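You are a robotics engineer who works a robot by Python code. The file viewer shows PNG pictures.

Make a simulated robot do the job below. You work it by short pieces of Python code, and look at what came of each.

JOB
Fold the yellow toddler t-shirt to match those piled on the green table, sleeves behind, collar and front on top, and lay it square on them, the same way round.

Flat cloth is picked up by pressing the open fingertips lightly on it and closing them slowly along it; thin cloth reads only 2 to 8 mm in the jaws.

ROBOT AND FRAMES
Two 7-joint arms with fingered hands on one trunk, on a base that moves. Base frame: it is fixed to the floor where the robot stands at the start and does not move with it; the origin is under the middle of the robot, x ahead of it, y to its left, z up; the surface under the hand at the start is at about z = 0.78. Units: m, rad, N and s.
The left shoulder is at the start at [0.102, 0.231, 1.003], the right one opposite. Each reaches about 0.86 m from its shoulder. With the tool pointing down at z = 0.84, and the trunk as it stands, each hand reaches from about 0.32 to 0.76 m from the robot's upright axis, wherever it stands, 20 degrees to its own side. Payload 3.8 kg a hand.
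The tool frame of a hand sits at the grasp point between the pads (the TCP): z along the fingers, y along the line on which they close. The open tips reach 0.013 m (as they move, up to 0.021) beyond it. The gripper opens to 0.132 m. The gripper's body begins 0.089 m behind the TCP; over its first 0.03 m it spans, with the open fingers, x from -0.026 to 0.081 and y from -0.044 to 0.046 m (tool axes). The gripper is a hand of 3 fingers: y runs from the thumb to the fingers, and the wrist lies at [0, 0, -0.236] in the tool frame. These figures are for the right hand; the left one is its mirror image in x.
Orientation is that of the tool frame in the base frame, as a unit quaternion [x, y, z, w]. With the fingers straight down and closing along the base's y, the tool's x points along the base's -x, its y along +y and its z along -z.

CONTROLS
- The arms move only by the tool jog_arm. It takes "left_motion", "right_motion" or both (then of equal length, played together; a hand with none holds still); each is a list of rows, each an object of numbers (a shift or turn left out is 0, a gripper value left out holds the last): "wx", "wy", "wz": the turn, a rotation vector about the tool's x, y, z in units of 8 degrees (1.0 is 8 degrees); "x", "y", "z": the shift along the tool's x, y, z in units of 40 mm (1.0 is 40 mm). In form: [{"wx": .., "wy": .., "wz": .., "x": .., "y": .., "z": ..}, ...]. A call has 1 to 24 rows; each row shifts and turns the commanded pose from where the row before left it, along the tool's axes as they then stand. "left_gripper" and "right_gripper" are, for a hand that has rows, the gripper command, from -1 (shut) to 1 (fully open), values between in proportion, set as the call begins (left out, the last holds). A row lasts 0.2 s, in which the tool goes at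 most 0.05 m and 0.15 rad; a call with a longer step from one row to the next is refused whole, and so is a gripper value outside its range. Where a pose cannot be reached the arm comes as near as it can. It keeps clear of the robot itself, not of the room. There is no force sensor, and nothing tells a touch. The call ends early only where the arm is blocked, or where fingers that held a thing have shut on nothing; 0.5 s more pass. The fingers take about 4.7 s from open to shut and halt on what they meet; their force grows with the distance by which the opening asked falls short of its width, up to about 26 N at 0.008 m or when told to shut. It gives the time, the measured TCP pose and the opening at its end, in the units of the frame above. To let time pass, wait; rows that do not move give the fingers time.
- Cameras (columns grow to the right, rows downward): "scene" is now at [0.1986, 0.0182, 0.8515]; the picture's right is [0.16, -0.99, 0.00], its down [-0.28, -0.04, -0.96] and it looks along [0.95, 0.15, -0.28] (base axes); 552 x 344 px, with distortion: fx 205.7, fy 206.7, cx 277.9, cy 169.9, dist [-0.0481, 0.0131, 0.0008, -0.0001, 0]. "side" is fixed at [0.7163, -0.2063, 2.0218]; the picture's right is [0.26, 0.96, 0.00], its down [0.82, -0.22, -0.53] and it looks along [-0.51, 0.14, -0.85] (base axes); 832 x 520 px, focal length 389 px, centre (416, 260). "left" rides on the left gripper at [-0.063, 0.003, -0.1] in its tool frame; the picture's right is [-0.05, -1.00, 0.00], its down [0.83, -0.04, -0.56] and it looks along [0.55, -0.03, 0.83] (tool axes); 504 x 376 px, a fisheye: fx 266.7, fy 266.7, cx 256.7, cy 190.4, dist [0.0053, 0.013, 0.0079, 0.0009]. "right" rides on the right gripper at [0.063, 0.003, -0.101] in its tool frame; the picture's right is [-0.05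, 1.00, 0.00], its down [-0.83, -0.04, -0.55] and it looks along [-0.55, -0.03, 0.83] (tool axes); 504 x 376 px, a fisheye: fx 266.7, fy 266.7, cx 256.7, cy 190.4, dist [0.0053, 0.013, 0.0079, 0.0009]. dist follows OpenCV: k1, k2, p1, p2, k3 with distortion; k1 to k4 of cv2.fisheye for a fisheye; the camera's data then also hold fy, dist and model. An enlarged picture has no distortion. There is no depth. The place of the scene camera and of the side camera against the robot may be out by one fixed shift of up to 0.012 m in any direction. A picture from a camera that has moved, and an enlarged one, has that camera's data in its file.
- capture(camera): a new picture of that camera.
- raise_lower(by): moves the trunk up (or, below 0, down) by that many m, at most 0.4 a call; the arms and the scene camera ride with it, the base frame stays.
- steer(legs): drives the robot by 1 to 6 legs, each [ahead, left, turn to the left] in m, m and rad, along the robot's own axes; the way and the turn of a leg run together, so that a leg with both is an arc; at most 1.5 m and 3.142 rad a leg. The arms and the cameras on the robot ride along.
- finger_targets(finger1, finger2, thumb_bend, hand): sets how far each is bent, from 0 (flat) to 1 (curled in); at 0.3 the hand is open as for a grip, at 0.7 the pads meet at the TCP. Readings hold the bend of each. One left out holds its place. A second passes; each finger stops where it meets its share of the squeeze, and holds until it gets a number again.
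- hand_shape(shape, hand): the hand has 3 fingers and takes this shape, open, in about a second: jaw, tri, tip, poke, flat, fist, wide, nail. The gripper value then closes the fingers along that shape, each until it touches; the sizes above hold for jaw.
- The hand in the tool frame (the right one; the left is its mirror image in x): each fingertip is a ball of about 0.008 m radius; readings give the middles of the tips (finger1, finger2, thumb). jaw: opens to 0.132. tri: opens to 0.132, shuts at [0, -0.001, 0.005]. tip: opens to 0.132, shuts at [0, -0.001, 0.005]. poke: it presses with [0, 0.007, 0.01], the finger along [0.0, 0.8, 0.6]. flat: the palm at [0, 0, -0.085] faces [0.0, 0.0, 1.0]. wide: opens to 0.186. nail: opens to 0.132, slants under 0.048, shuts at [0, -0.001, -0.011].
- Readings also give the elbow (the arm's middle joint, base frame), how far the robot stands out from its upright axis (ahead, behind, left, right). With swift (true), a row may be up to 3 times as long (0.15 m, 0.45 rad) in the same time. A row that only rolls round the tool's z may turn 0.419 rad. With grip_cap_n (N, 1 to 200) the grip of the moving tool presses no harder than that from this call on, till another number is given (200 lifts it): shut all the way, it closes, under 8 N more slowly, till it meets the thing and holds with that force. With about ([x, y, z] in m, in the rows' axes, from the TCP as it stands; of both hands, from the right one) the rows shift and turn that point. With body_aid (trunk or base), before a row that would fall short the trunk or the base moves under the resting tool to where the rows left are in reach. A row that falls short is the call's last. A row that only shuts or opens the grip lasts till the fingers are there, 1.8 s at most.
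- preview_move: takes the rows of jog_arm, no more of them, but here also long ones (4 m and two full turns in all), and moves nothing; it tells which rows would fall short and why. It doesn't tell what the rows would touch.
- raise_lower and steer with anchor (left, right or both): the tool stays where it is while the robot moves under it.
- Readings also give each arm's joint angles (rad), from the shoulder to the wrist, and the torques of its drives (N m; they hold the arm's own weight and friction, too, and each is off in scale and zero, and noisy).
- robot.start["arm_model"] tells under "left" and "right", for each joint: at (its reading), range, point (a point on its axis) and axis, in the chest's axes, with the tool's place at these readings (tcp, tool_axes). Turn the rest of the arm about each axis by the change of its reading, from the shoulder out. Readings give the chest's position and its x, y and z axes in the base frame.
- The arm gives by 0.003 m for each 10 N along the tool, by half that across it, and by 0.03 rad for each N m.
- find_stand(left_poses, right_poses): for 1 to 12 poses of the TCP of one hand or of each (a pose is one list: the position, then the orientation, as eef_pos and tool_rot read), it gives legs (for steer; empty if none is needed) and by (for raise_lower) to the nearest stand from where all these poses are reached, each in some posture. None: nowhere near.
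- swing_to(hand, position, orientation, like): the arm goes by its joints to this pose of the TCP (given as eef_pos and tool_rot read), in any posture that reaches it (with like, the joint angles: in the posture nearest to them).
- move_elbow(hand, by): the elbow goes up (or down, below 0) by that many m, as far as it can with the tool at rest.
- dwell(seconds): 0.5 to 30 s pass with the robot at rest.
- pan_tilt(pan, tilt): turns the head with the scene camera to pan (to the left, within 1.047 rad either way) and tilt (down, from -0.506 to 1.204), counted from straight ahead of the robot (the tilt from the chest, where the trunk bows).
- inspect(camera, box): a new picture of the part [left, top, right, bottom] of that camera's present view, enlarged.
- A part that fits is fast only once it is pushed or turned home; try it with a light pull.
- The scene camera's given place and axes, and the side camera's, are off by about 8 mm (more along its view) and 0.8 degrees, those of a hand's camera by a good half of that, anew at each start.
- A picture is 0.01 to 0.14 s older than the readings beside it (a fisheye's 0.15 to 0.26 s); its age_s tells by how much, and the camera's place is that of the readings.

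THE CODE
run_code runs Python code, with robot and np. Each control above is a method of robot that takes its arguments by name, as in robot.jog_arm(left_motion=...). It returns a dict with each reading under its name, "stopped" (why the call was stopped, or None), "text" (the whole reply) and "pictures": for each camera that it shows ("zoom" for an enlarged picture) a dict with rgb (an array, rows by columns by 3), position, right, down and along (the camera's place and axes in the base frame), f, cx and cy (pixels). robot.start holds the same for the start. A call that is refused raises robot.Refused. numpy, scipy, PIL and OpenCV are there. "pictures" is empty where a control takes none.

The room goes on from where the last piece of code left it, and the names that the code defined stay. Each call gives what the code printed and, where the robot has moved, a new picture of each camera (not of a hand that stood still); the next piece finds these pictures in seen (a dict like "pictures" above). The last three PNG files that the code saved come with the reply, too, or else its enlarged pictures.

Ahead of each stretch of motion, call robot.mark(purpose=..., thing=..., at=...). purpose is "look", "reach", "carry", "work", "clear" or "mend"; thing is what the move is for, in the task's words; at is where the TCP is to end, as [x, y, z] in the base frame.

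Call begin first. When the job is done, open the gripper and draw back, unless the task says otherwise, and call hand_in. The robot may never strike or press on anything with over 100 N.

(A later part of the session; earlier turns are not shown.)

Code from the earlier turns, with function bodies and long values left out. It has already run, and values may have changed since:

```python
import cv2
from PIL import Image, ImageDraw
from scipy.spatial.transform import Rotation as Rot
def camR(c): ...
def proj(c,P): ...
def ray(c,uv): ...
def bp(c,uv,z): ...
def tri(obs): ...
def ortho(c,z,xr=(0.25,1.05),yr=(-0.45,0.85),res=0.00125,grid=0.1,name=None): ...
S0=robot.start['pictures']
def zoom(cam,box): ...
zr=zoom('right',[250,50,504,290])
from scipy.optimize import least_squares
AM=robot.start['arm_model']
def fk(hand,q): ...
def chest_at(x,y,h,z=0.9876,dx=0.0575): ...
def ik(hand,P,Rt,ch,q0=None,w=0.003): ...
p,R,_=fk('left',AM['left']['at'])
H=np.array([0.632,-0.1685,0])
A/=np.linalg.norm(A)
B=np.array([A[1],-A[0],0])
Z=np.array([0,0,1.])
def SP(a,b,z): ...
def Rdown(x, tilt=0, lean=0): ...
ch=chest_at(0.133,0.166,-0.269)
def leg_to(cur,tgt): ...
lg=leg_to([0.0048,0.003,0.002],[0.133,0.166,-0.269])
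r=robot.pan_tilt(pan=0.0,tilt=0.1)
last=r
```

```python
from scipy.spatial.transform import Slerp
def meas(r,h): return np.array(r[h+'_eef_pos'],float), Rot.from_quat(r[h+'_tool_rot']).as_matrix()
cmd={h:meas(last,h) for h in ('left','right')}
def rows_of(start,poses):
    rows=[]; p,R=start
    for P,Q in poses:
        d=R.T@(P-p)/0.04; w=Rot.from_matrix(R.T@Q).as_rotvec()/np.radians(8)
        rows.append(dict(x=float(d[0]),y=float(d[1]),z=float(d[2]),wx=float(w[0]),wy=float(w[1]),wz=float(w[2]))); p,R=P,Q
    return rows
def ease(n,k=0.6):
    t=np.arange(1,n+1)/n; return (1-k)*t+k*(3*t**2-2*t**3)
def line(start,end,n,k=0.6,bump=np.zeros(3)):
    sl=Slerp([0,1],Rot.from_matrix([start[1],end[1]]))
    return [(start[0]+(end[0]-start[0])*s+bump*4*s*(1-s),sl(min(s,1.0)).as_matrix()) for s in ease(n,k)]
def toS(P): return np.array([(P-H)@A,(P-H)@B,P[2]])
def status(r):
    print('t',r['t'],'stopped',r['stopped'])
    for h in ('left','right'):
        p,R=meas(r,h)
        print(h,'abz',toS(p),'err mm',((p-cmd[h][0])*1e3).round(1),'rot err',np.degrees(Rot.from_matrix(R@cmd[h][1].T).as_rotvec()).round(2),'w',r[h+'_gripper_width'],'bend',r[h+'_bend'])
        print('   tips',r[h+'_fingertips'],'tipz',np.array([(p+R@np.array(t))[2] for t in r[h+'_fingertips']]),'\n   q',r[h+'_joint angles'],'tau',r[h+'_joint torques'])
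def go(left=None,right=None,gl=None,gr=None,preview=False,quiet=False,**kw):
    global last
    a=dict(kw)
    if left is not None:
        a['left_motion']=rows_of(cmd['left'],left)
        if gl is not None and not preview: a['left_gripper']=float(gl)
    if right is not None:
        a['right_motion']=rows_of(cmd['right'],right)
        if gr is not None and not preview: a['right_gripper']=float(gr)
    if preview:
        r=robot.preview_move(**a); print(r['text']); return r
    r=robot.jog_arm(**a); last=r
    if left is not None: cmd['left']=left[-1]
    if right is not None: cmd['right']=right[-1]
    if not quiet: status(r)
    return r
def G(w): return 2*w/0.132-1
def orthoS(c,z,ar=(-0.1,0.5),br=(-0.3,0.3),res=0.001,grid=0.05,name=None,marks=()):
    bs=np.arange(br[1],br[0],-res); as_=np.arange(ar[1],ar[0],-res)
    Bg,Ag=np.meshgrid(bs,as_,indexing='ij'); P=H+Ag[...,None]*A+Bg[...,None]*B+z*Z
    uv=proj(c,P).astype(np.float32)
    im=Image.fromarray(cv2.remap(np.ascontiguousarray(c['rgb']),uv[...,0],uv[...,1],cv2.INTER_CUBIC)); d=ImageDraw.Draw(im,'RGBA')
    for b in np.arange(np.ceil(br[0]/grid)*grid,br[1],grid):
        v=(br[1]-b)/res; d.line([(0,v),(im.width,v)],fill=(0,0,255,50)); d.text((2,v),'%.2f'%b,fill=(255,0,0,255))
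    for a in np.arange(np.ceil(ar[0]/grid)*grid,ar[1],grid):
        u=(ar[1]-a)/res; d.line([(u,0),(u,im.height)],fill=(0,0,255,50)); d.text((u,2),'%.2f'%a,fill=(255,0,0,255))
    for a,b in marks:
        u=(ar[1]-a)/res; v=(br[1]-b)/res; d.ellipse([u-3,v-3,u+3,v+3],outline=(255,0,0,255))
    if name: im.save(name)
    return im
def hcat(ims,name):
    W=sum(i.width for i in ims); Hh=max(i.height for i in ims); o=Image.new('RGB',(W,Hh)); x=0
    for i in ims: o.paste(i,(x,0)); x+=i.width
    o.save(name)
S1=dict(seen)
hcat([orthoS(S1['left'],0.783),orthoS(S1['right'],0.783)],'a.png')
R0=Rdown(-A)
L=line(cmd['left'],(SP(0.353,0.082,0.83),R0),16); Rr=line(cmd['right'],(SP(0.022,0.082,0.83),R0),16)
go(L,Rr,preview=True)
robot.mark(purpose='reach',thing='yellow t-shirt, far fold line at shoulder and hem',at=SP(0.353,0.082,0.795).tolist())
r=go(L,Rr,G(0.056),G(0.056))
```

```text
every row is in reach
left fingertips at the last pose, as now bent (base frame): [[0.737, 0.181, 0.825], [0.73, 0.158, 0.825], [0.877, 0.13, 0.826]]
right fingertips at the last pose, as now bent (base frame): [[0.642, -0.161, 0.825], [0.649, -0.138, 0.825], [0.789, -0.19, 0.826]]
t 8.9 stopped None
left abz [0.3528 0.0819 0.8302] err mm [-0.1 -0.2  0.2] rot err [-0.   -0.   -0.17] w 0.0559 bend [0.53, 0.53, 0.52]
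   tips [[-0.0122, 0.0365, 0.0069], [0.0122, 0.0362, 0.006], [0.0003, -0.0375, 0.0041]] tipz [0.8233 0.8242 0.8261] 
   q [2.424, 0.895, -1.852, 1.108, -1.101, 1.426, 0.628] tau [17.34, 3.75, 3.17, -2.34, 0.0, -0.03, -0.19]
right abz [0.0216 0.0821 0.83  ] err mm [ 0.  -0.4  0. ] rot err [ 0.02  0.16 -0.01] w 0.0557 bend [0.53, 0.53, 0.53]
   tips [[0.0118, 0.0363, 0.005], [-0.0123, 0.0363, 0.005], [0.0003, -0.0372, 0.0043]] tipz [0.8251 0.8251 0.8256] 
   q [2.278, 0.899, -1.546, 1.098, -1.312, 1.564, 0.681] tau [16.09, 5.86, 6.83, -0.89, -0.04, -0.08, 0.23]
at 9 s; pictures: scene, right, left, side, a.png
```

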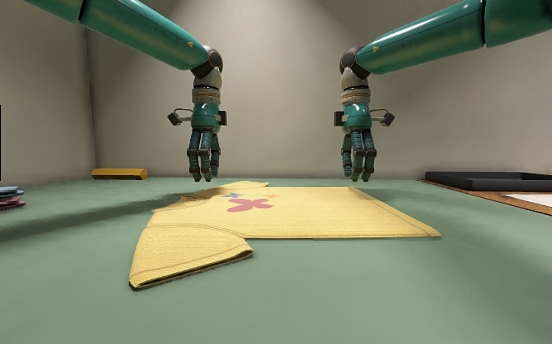

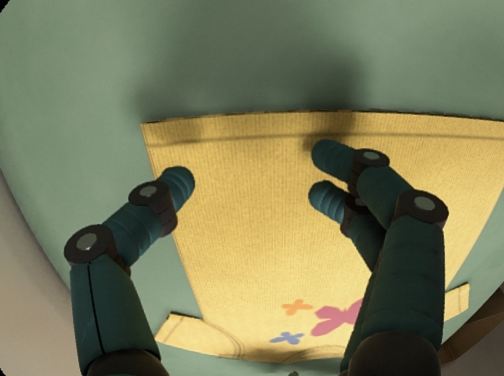

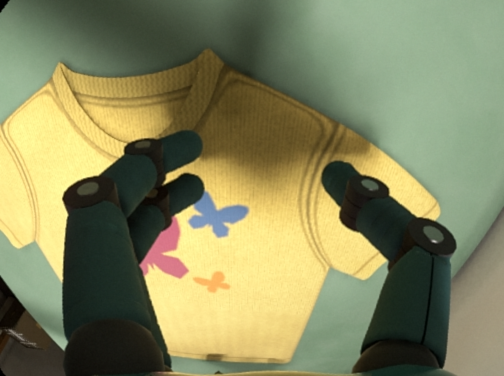

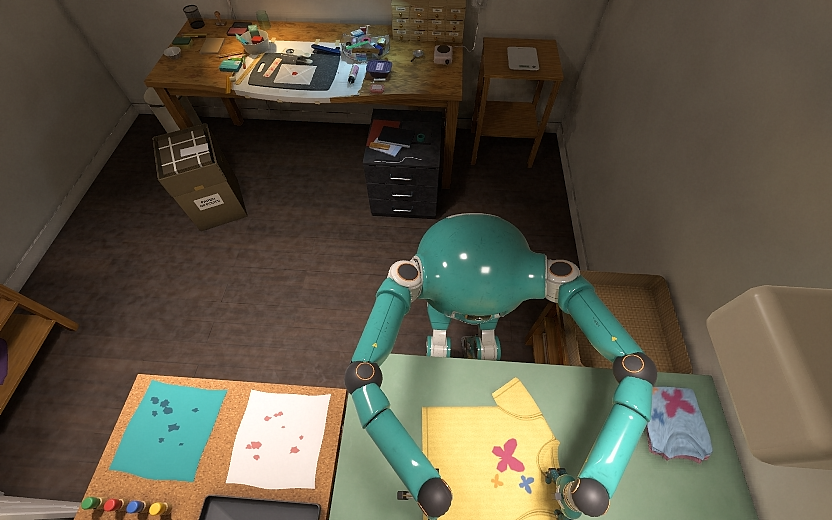

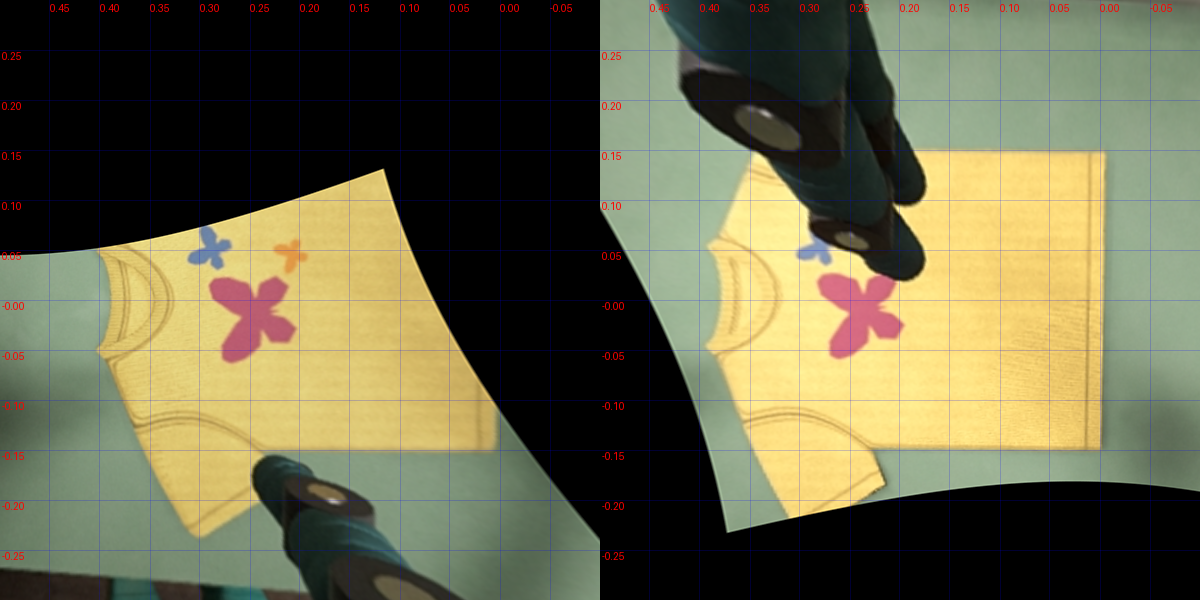

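```python
S2=dict(seen)
print('neckN',tri([(S2['left'],(61,62)),(S1['left'],(303,82))]), tri([(S2['left'],(61,62)),(S0['left'],(0,0))])[0]*0)
print('hemF',tri([(S2['right'],(141,123)),(S1['right'],(277,209))]), tri([(S2['right'],(141,123)),(zr,(20,354))]))
for z in (0.778,0.783):
    print(z,'hemF',toS(bp(S2['right'],(141,123),z)),'neckN',toS(bp(S2['left'],(61,62),z)),'neckF',toS(bp(S2['left'],(209,48),z)),'slvF',toS(bp(S2['left'],(441,212),z)))
mk=[(0.353,0.082),(0.341,0.046),(0.365,0.046),(0.353,0.119),(0.022,0.082),(0.01,0.046),(0.034,0.046),(0.022,0.119)]
hcat([orthoS(S2['left'],0.782,marks=mk),orthoS(S2['right'],0.782,marks=mk)],'a.png')
z1=zoom('scene',[160,140,260,200]); z2=zoom('scene',[310,140,410,200])
Image.fromarray(np.hstack([z1['rgb'],z2['rgb']])).save('b.png')
```

```text
neckN (array([0.6898, 0.2342, 0.7728]), [0.003042987574356809, 0.0030429875743566985]) [0. 0. 0.]
hemF (array([ 0.7718, -0.2079,  0.7905]), [0.0036133055970427007, 0.0036133055970426096]) (array([ 0.7745, -0.2083,  0.7892]), [0.0029285640735523194, 0.0029285640735523815])
0.778 hemF [0.006  0.1544 0.778 ] neckN [ 0.4068 -0.046   0.778 ] neckF [0.4064 0.0533 0.778 ] slvF [0.299  0.2457 0.778 ]
0.783 hemF [0.0045 0.1519 0.783 ] neckN [ 0.4071 -0.0419  0.783 ] neckF [0.4067 0.0541 0.783 ] slvF [0.3029 0.2402 0.783 ]
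at 9 s; pictures: a.png, b.png
```

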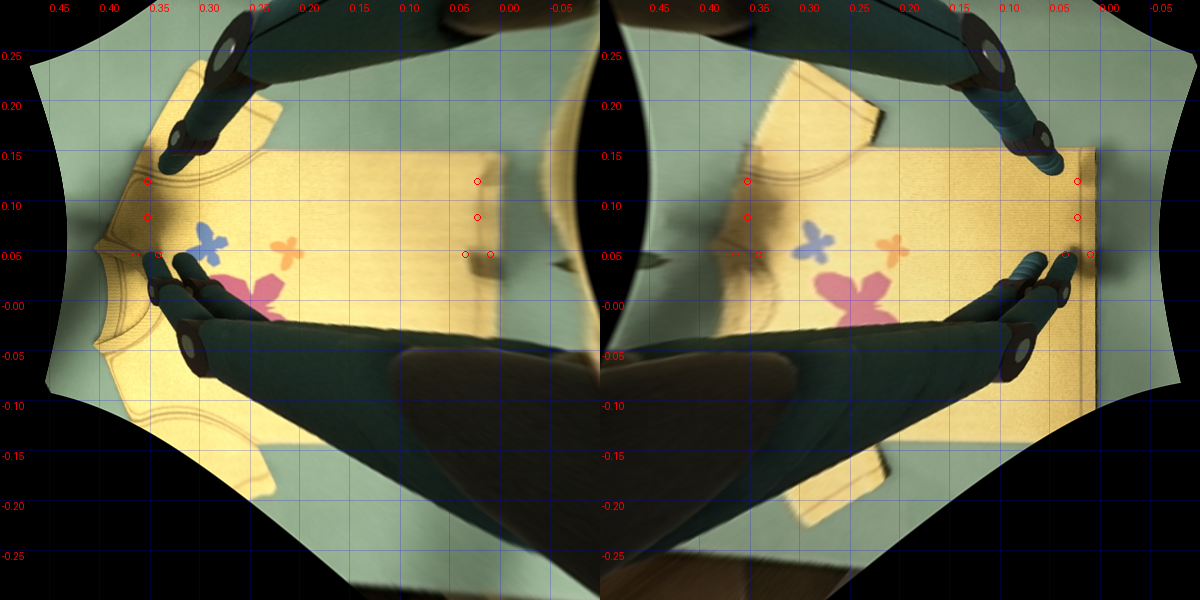

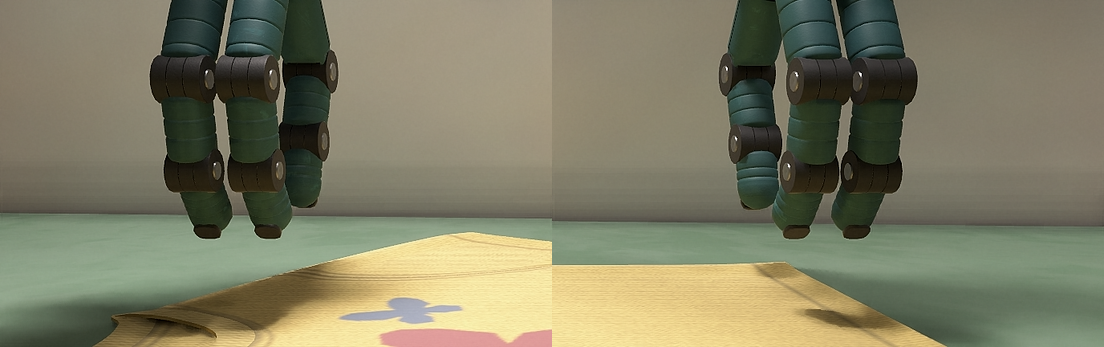

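```python
def onB(c,uv,b):
    d=ray(c,uv); t=(b-(c['position']-H)@B)/(d@B); return toS(c['position']+t*d)
print('L tips',onB(z1,(207,239),0.044),onB(z1,(268,239),0.044),onB(z1,(308,208),0.118))
print('blue',onB(z1,(403,311),0.053),'neckF',onB(z1,(113,316),0.052),'slv tip',onB(z1,(470,233),0.24))
print('R tips',onB(z2,(796-552,239),0.044),onB(z2,(855-552,239),0.044),onB(z2,(757-552,209),0.118))
print('hemF',onB(z2,(787-552,262),0.151),'hem edge',[onB(z2,(921-552,346),b) for b in (0.0,0.02,0.04)])
```

```text
L tips [0.3536 0.044  0.8069] [0.3304 0.044  0.8069] [0.3379 0.118  0.8091]
blue [0.2819 0.053  0.7772] neckF [0.3946 0.052  0.7754] slv tip [0.2859 0.24   0.7792]
R tips [0.0273 0.044  0.8069] [0.0048 0.044  0.8069] [0.0171 0.118  0.8087]
hemF [-0.0094  0.151   0.7787] hem edge [array([-0.0004,  0.    ,  0.7767]), array([-0.0104,  0.02  ,  0.7715]), array([-0.0203,  0.04  ,  0.7664])]
at 9 s; pictures: none, as the robot has not moved
```

```python
L=line(cmd['left'],(SP(0.355,0.085,0.7975),R0),6,k=1); Rr=line(cmd['right'],(SP(0.024,0.084,0.7975),R0),6,k=1)
r=go(L,Rr)
def zz(b1,b2,name='b.png'):
    global z1,z2
    z1=zoom('scene',b1); z2=zoom('scene',b2); Image.fromarray(np.hstack([z1['rgb'],z2['rgb']])).save(name)
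zz([160,160,260,220],[310,160,410,220])
```

```text
t 10.4 stopped None
left abz [0.3547 0.0843 0.798 ] err mm [-0.8 -0.1  0.5] rot err [ 0.    0.   -0.26] w 0.0559 bend [0.53, 0.53, 0.52]
   tips [[-0.0122, 0.0365, 0.0069], [0.0122, 0.0362, 0.006], [0.0003, -0.0375, 0.0041]] tipz [0.7911 0.792  0.7939] 
   q [2.386, 0.881, -1.888, 1.114, -1.1, 1.358, 0.621] tau [16.96, 2.94, 2.97, -2.61, 0.06, 0.09, -0.15]
right abz [0.0235 0.0838 0.7985] err mm [-0.4 -0.4  1. ] rot err [ 0.09  0.07 -0.1 ] w 0.0557 bend [0.53, 0.53, 0.53]
   tips [[0.0118, 0.0363, 0.005], [-0.0123, 0.0363, 0.005], [0.0003, -0.0372, 0.0043]] tipz [0.7935 0.7936 0.7941] 
   q [2.227, 0.885, -1.555, 1.105, -1.335, 1.508, 0.689] tau [15.03, 4.97, 6.01, -1.15, 0.05, 0.07, 0.1]
at 10 s; pictures: scene, right, left, side, b.png
```

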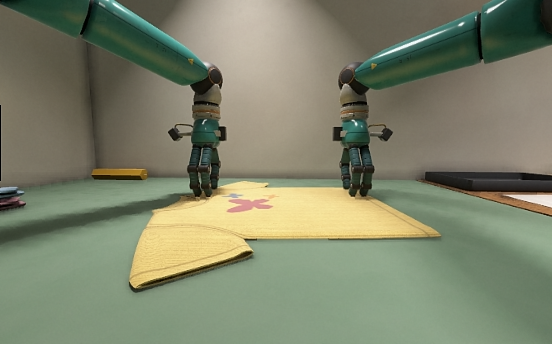

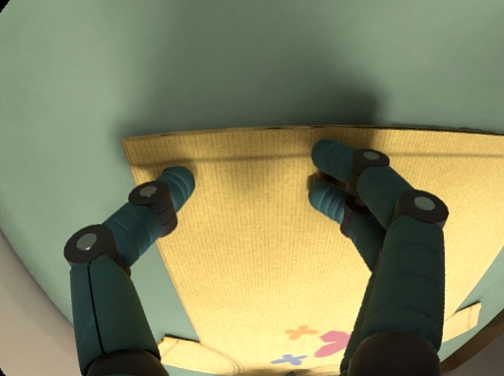

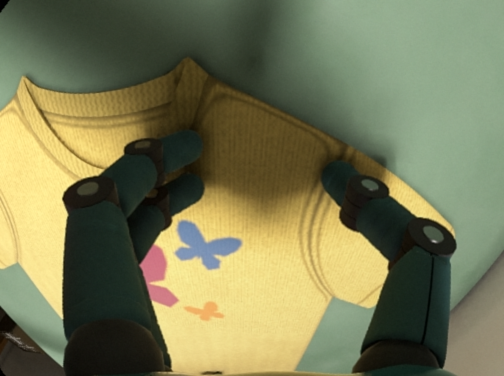

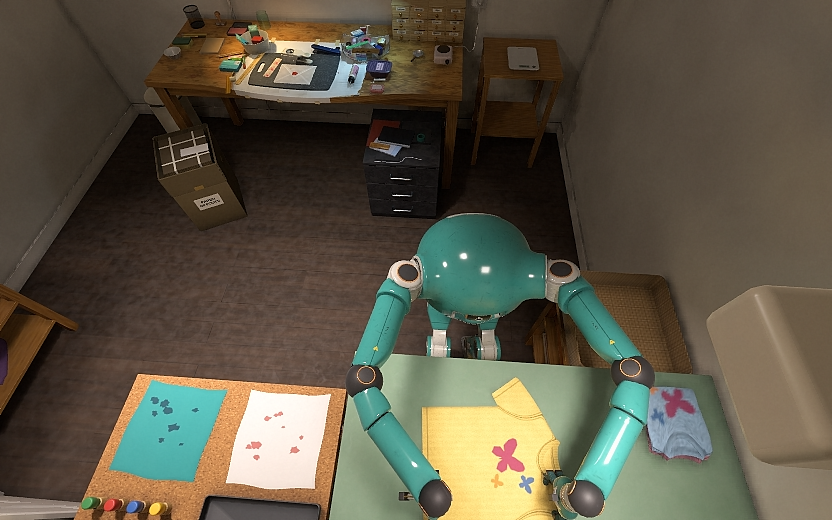

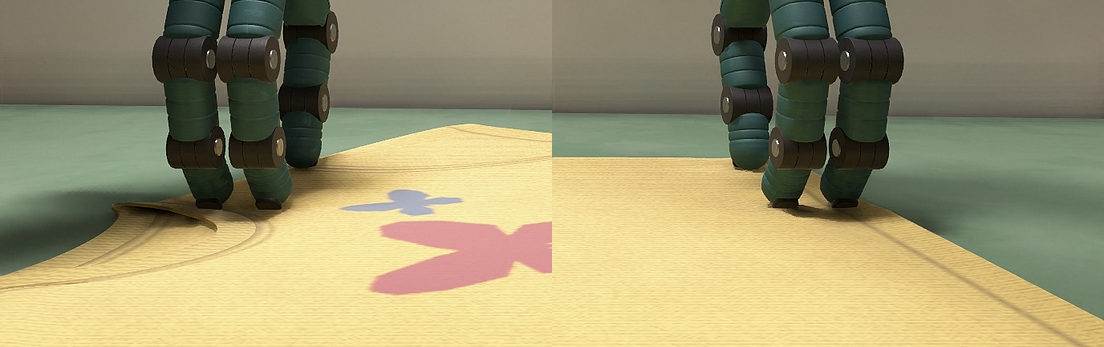

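```python
L=line(cmd['left'],(SP(0.355,0.085,0.7945),R0),2,k=0); Rr=line(cmd['right'],(SP(0.024,0.084,0.7945),R0),2,k=0)
r=go(L,Rr)
zz([175,165,235,205],[330,165,390,205])
```

```text
t 11.1 stopped None
left abz [0.3547 0.0845 0.7972] err mm [-0.6 -0.2  2.7] rot err [ 0.    0.   -0.26] w 0.0564 bend [0.53, 0.53, 0.52]
   tips [[-0.0123, 0.0361, 0.0047], [0.0124, 0.0365, 0.0055], [0.0003, -0.0375, 0.0041]] tipz [0.7925 0.7917 0.7931] 
   q [2.382, 0.88, -1.888, 1.107, -1.1, 1.358, 0.618] tau [15.04, 2.35, 2.35, -2.38, 0.12, -0.02, -0.19]
right abz [0.0235 0.0834 0.798 ] err mm [-0.7 -0.3  3.5] rot err [ 0.02  0.16 -0.1 ] w 0.0559 bend [0.53, 0.53, 0.53]
   tips [[0.0112, 0.0352, 0.0045], [-0.0118, 0.0343, 0.0047], [0.0003, -0.0372, 0.0043]] tipz [0.7936 0.7934 0.7936] 
   q [2.225, 0.883, -1.555, 1.103, -1.335, 1.508, 0.689] tau [13.54, 4.21, 5.1, -0.8, 0.14, 0.0, 0.12]
at 11 s; pictures: scene, side, b.png
```

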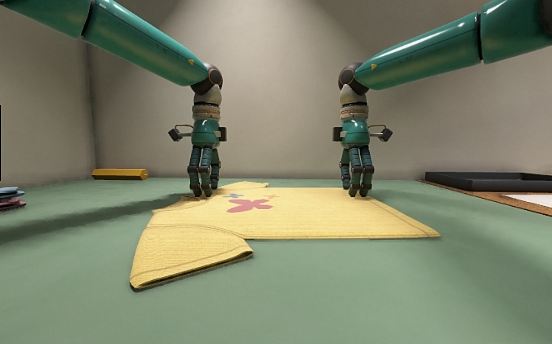

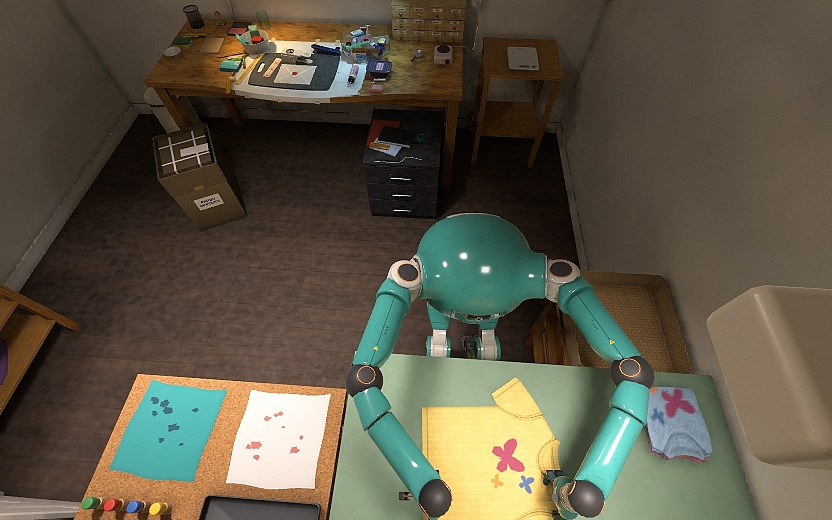

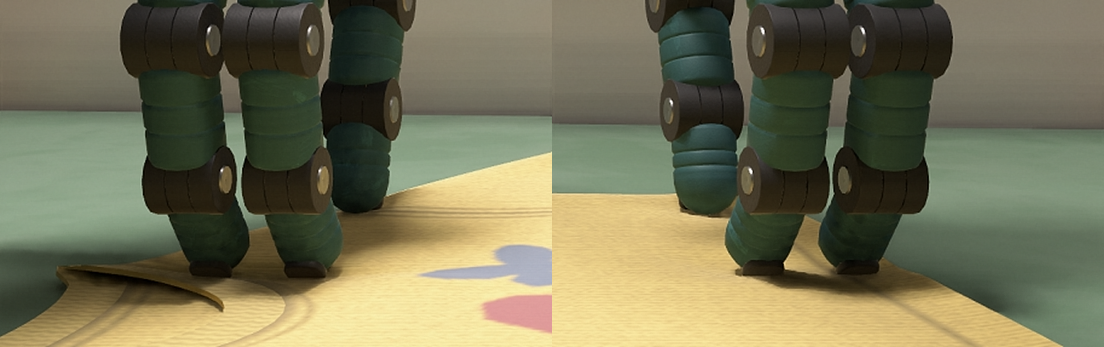

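```python
def hold(pose,n): return [pose]*n
pl=(SP(0.355,0.085,0.7955),R0); pr=(SP(0.024,0.084,0.796),R0)
L=line(cmd['left'],pl,2,k=0)+hold(pl,9); Rr=line(cmd['right'],pr,2,k=0)+hold(pr,9)
r=go(L,Rr,-1,-1)
zz([160,160,260,220],[310,160,410,220])
zl=zoom('left',[170,80,370,240]); zr=zoom('right',[150,80,350,240]); Image.fromarray(np.hstack([zl['rgb'],zr['rgb']])).save('c.png')
```

```text
t 16.5 stopped None
left abz [0.3543 0.0846 0.7977] err mm [-0.6 -0.6  2.2] rot err [-0.09 -0.07 -0.26] w 0.0 bend [0.71, 0.71, 0.7]
   tips [[-0.0117, 0.0057, 0.0054], [0.0122, 0.0059, 0.0053], [-0.0001, -0.0089, 0.0035]] tipz [0.7923 0.7924 0.7942] 
   q [2.384, 0.881, -1.887, 1.112, -1.1, 1.356, 0.62] tau [15.35, 3.37, 2.04, -2.42, -0.16, 0.06, -0.15]
right abz [0.0243 0.0832 0.7984] err mm [-0.7  0.5  2.4] rot err [ 0.16 -0.02 -0.1 ] w 0.0 bend [0.72, 0.71, 0.69]
   tips [[0.0121, 0.0037, 0.0049], [-0.0115, 0.004, 0.0054], [0.0, -0.01, 0.0033]] tipz [0.7935 0.793  0.7951] 
   q [2.227, 0.885, -1.553, 1.108, -1.335, 1.506, 0.693] tau [13.76, 5.57, 4.77, -0.73, -0.13, 0.2, 0.12]
at 17 s; pictures: scene, right, left, side, b.png, c.png
```

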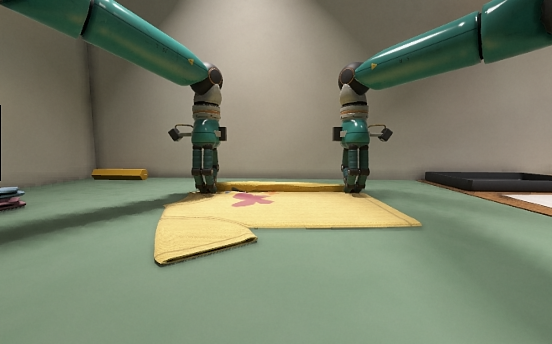

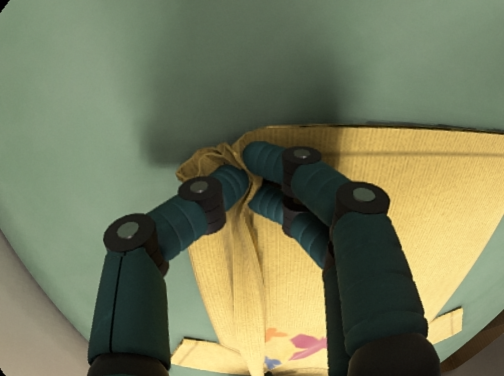

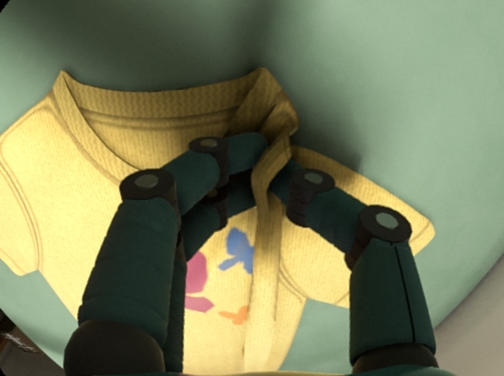

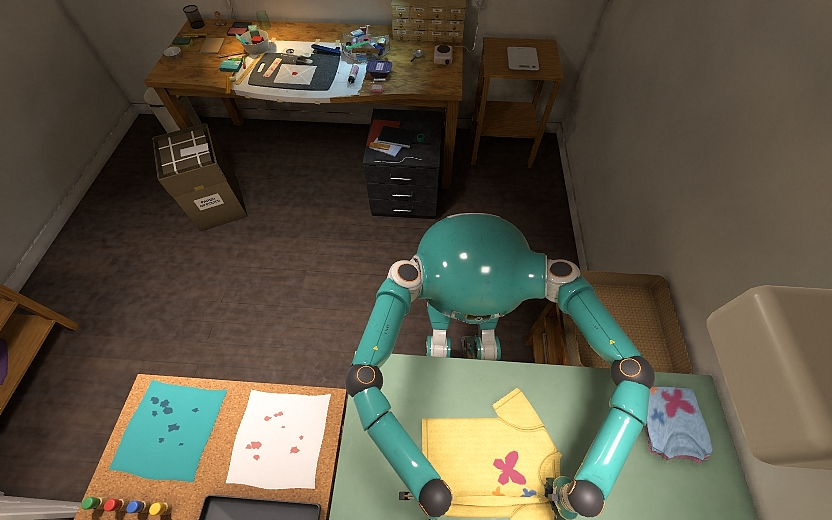

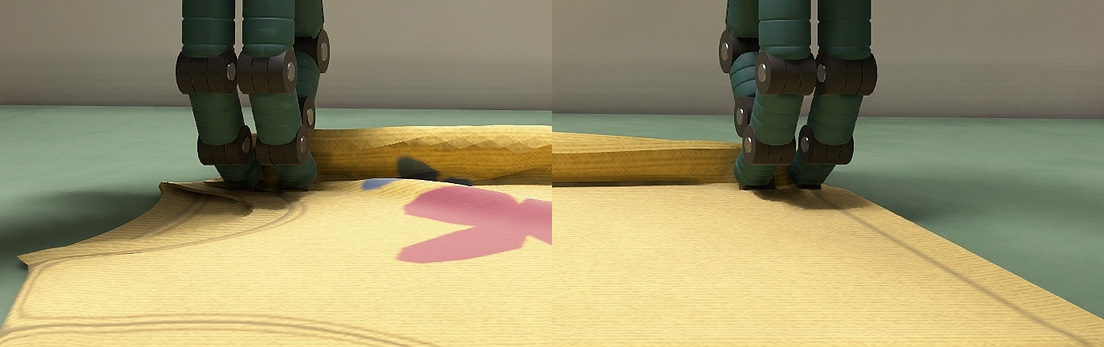

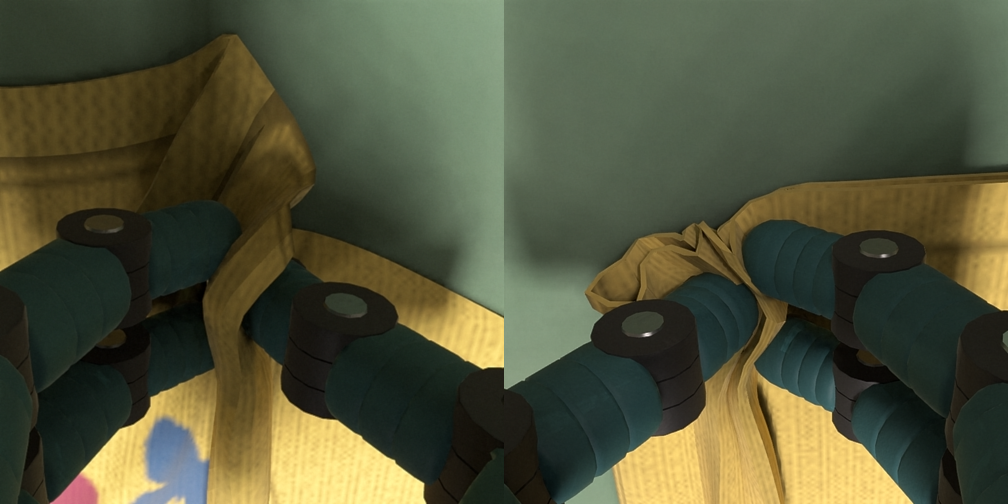

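```python
from scipy.interpolate import PchipInterpolator
def path(keys,n,xdir,k=0.6):
    # keys: (a,b,z,tilt) ; smooth curve through them
    K=np.array(keys,float); d=np.r_[0,np.cumsum(np.sqrt((np.diff(K[:,:3],axis=0)**2).sum(1)+(np.diff(K[:,3])*0.001)**2))]
    f=PchipInterpolator(d/d[-1],K); return [(SP(*v[:3]),Rdown(xdir,v[3])) for v in f(np.minimum(ease(n,k),1))]
robot.mark(purpose='work',thing='yellow t-shirt: fold the far side and sleeve behind',at=SP(0.356,0.10,0.815).tolist())
L=path([(0.355,0.085,0.7955,0),(0.3555,0.076,0.815,0),(0.356,0.02,0.875,0),(0.3565,-0.055,0.94,0)],12,-A)
Rr=path([(0.024,0.084,0.796,0),(0.0235,0.076,0.815,0),(0.023,0.02,0.875,0),(0.0225,-0.055,0.94,0)],12,-A)
r=go(L,Rr)
z1=zoom('scene',[110,80,450,290]); z2=zoom('side',[400,360,600,520])
```

```text
t 19.4 stopped None
left abz [ 0.3564 -0.055   0.9403] err mm [-0.  -0.1  0.3] rot err [-0.18 -0.14 -0.26] w 0.0 bend [0.71, 0.71, 0.7]
   tips [[-0.0117, 0.0057, 0.0054], [0.0122, 0.0059, 0.0053], [-0.0001, -0.0089, 0.0035]] tipz [0.9349 0.935  0.9368] 
   q [2.681, 1.22, -1.745, 1.7, -1.065, 1.58, 0.967] tau [12.75, 0.26, 3.58, -3.17, -0.09, 0.51, -0.19]
right abz [ 0.0222 -0.0548  0.94  ] err mm [ 0.1 -0.3  0. ] rot err [ 0.16 -0.02 -0.1 ] w 0.0 bend [0.72, 0.71, 0.69]
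   tips [[0.0121, 0.0037, 0.0049], [-0.0115, 0.004, 0.0054], [0.0, -0.01, 0.0033]] tipz [0.9351 0.9346 0.9367] 
   q [2.494, 1.203, -1.473, 1.691, -1.155, 1.698, 1.044] tau [11.98, 3.0, 6.84, -2.05, -0.07, 0.39, 0.14]
at 21 s; pictures: scene, right, left, side, 039_zoom.png, 040_zoom.png
```

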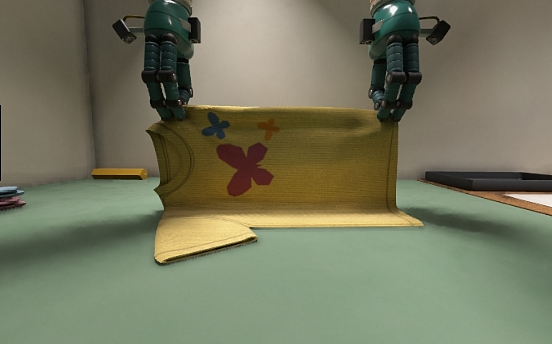

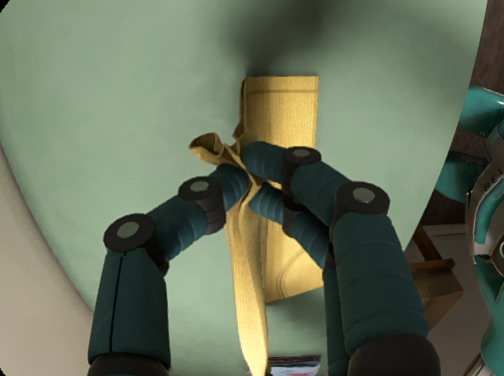

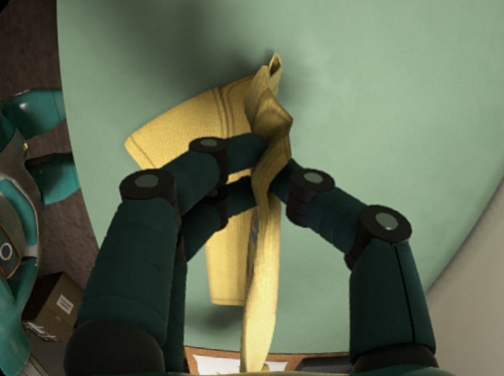

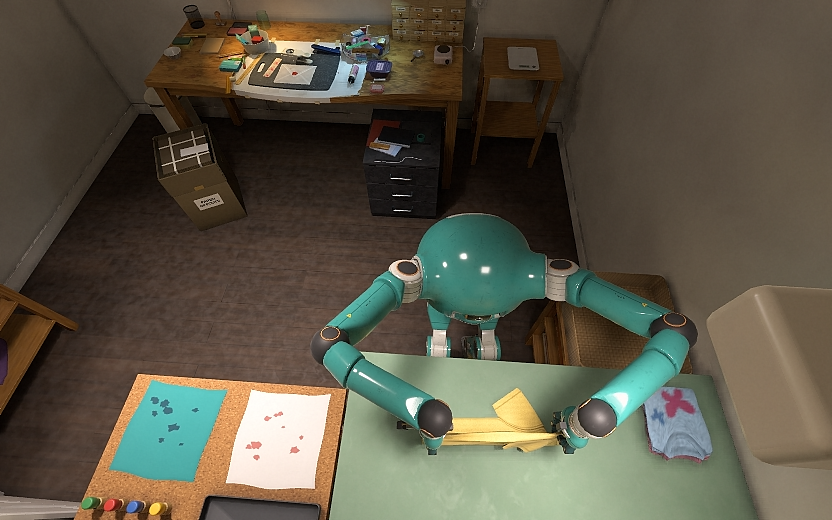

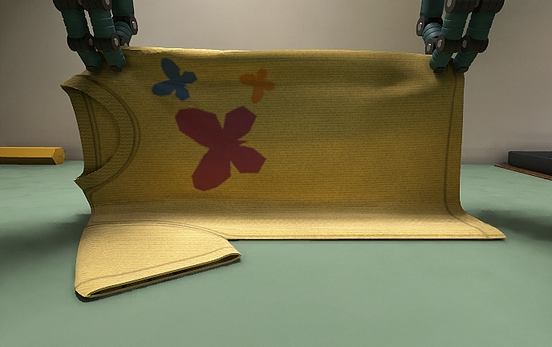

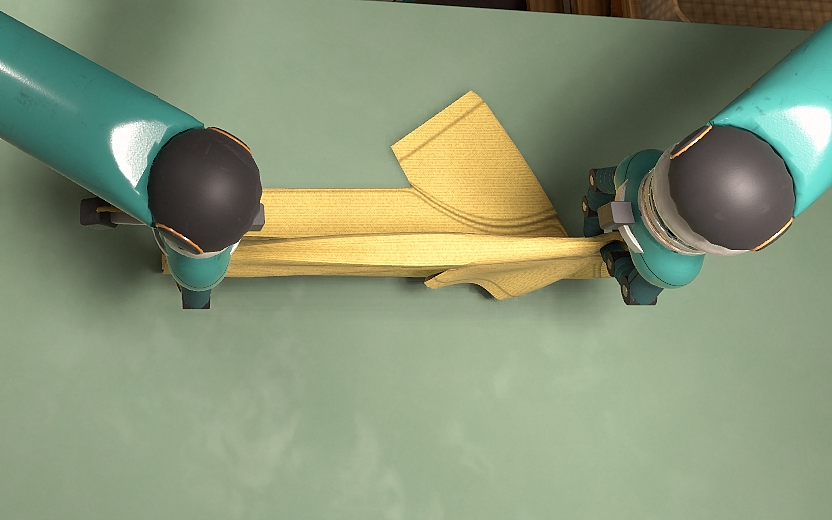

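```python
zr=zoom('right',[160,70,330,240]); zl=zoom('left',[190,40,370,220]); z2=zoom('side',[410,400,590,470])
S3=dict(seen)
print('near hem corner',toS(bp(S3['right'],(318,76),0.783)),'foot',toS(bp(S3['right'],(246,76),0.785)))
```

```text
near hem corner [ 0.0034 -0.115   0.783 ] foot [ 0.0011 -0.046   0.785 ]
at 21 s; pictures: 042_zoom.png, 043_zoom.png, 044_zoom.png
```

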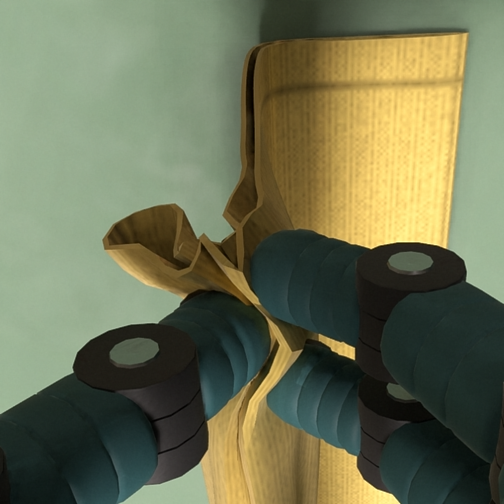

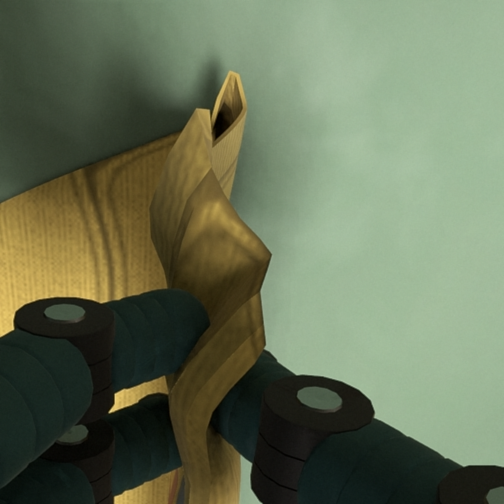

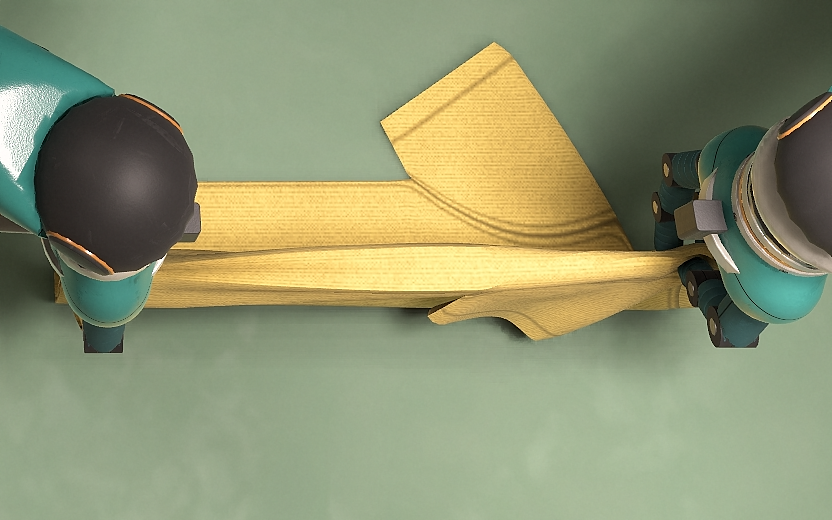

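```python
r=robot.steer(legs=[[0.07,0.0,0.0]],anchor='both'); last=r; print(r['text']); status(r)
```

```text
t: 23.0
left_eef_pos: [0.6741, 0.1896, 0.9405]
left_tool_rot: [-0.604, 0.797, -0.001, 0.0]
left_gripper_width: 0.0
left_shape: jaw
left_bend: [0.71, 0.71, 0.7]
left_fingertips: [[-0.0117, 0.0057, 0.0054], [0.0122, 0.0059, 0.0053], [-0.0001, -0.0089, 0.0035]]
left_joint angles: [2.731, 1.34, -1.703, 1.976, -1.031, 1.569, 1.14]
left_joint torques: [10.5, -0.81, 3.29, -3.21, -0.13, 0.45, -0.15]
left_elbow: [0.602, 0.48, 1.161]
right_eef_pos: [0.5854, -0.1323, 0.94]
right_tool_rot: [-0.605, 0.796, 0.001, 0.001]
right_gripper_width: 0.0
right_shape: jaw
right_bend: [0.72, 0.71, 0.69]
right_fingertips: [[0.0121, 0.0037, 0.0049], [-0.0115, 0.004, 0.0054], [0.0, -0.01, 0.0033]]
right_joint angles: [2.519, 1.312, -1.422, 1.967, -1.091, 1.681, 1.223]
right_joint torques: [10.22, 2.96, 6.27, -1.79, -0.15, 0.4, 0.15]
right_elbow: [0.3932, -0.357, 1.13]
trunk travel left (down, up): [-0.284, 0.197]
robot x, y, heading: [0.1946, 0.1446, -0.271]
stands out: [0.5, 0.29, 0.5, 0.49]
chest position: [0.2525, 0.1283, 0.987]
chest axes: [[0.8042, -0.2226, -0.5512], [0.2668, 0.9637, 0.0], [0.5312, -0.1471, 0.8344]]
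head pan, tilt: [0.002, 0.098]
t 23.0 stopped None
left abz [ 0.3564 -0.0547  0.9405] err mm [ 0.3 -0.2  0.5] rot err [-0.09 -0.07 -0.26] w 0.0 bend [0.71, 0.71, 0.7]
   tips [[-0.0117, 0.0057, 0.0054], [0.0122, 0.0059, 0.0053], [-0.0001, -0.0089, 0.0035]] tipz [0.9351 0.9352 0.937 ] 
   q [2.731, 1.34, -1.703, 1.976, -1.031, 1.569, 1.14] tau [10.5, -0.81, 3.29, -3.21, -0.13, 0.45, -0.15]
right abz [ 0.0225 -0.0546  0.94  ] err mm [ 0.4 -0.1  0. ] rot err [ 0.16 -0.02 -0.1 ] w 0.0 bend [0.72, 0.71, 0.69]
   tips [[0.0121, 0.0037, 0.0049], [-0.0115, 0.004, 0.0054], [0.0, -0.01, 0.0033]] tipz [0.9351 0.9346 0.9367] 
   q [2.519, 1.312, -1.422, 1.967, -1.091, 1.681, 1.223] tau [10.22, 2.96, 6.27, -1.79, -0.15, 0.4, 0.15]
at 23 s; pictures: scene, side
```

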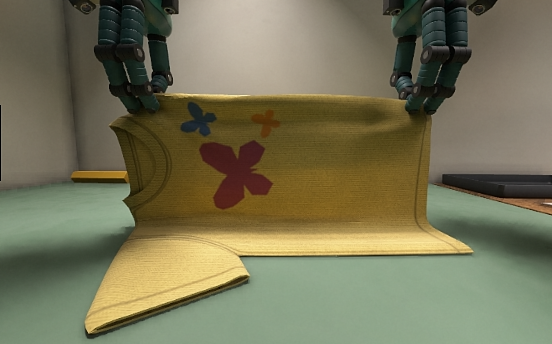

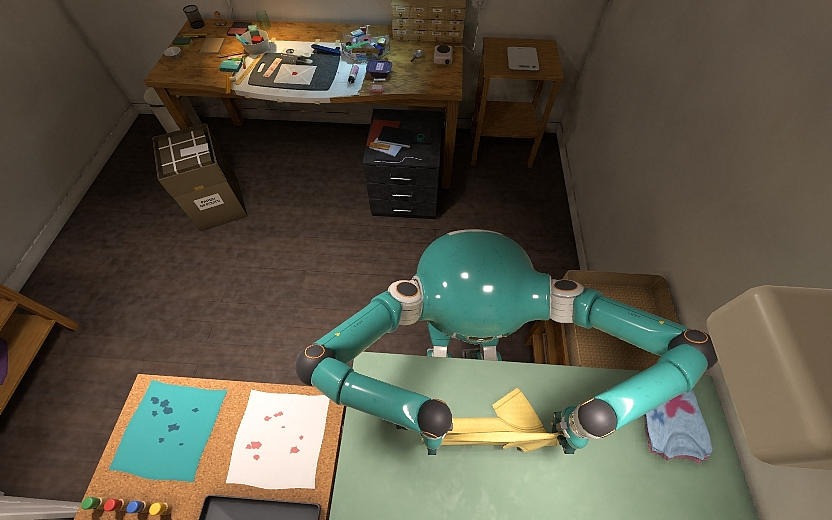

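```python
def keysD1(a,tm): return [(a,-0.055,0.94,0),(a,0.0,0.892,12),(a,0.04,0.852,tm-5),(a,0.066,0.824,tm),(a,0.086,0.810,tm-3),(a,0.108,0.808,tm-8)]
for tm in (34,30):
    L=path(keysD1(0.3565,tm),18,-A); Rr=path(keysD1(0.0225,tm),18,-A)
    go(L,Rr,preview=True)
```

```text
every row is in reach
left fingertips at the last pose, as now bent (base frame): [[0.827, 0.159, 0.807], [0.821, 0.136, 0.807], [0.837, 0.143, 0.801]]
right fingertips at the last pose, as now bent (base frame): [[0.734, -0.186, 0.805], [0.74, -0.163, 0.805], [0.749, -0.178, 0.8]]
every row is in reach
left fingertips at the last pose, as now bent (base frame): [[0.827, 0.159, 0.806], [0.821, 0.136, 0.806], [0.838, 0.143, 0.802]]
right fingertips at the last pose, as now bent (base frame): [[0.734, -0.186, 0.805], [0.74, -0.163, 0.805], [0.75, -0.178, 0.801]]
at 24 s; pictures: scene, side
```

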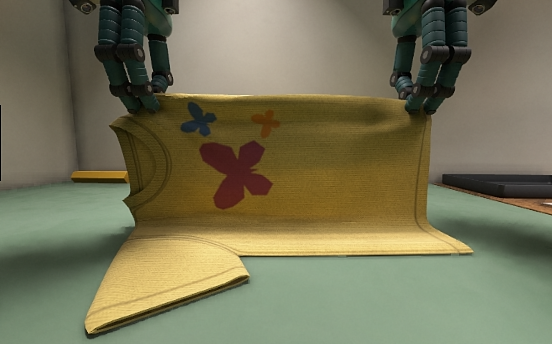

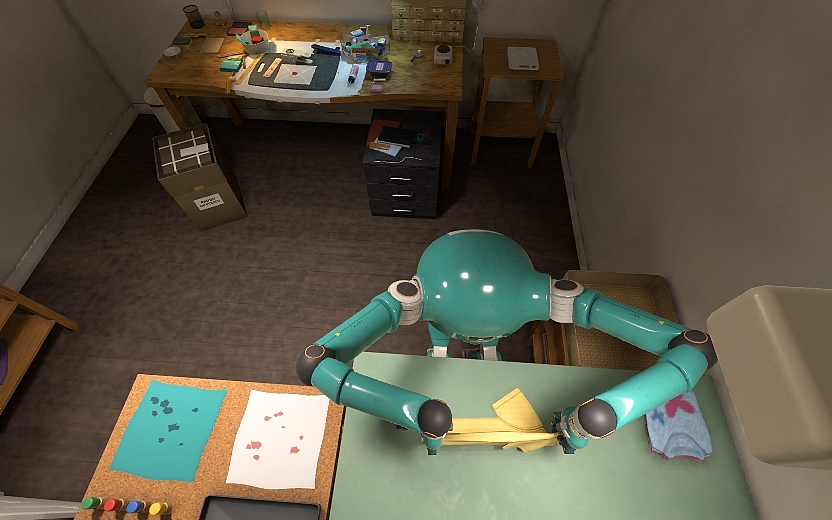

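```python
L=path(keysD1(0.3565,34),18,-A); Rr=path(keysD1(0.0225,34),18,-A)
r=go(L,Rr)
zr=zoom('right',[130,40,390,300]); zl=zoom('left',[130,20,410,300]); Image.fromarray(np.hstack([zl['rgb'],zr['rgb']])).save('c.png')
z1=zoom('scene',[110,140,450,290]); Image.fromarray(z1['rgb']).save('b.png')
```

```text
t 27.6 stopped None
left abz [0.3551 0.1083 0.8087] err mm [-0.  -1.4  0.7] rot err [-0.07 -0.16 -0.33] w 0.0 bend [0.71, 0.71, 0.7]
   tips [[-0.0112, 0.0061, 0.0066], [0.0122, 0.0059, 0.0053], [-0.0001, -0.0089, 0.0035]] tipz [0.8054 0.8065 0.8017] 
   q [2.257, 0.635, -1.777, 0.555, -0.97, 1.913, 0.38] tau [19.01, 5.56, 1.07, -2.18, -0.04, 0.44, -0.1]
right abz [0.0231 0.1081 0.8084] err mm [0.2 0.5 0.4] rot err [ 0.3  -0.15  0.17] w 0.0 bend [0.72, 0.71, 0.69]
   tips [[0.0121, 0.0037, 0.0049], [-0.0115, 0.004, 0.0054], [0.0, -0.01, 0.0033]] tipz [0.8055 0.8054 0.8011] 
   q [2.232, 0.613, -1.676, 0.524, -1.049, 1.943, 0.396] tau [17.18, 7.03, 3.4, -1.42, -0.09, 0.45, 0.18]
at 30 s; pictures: scene, right, left, side, c.png, b.png
```

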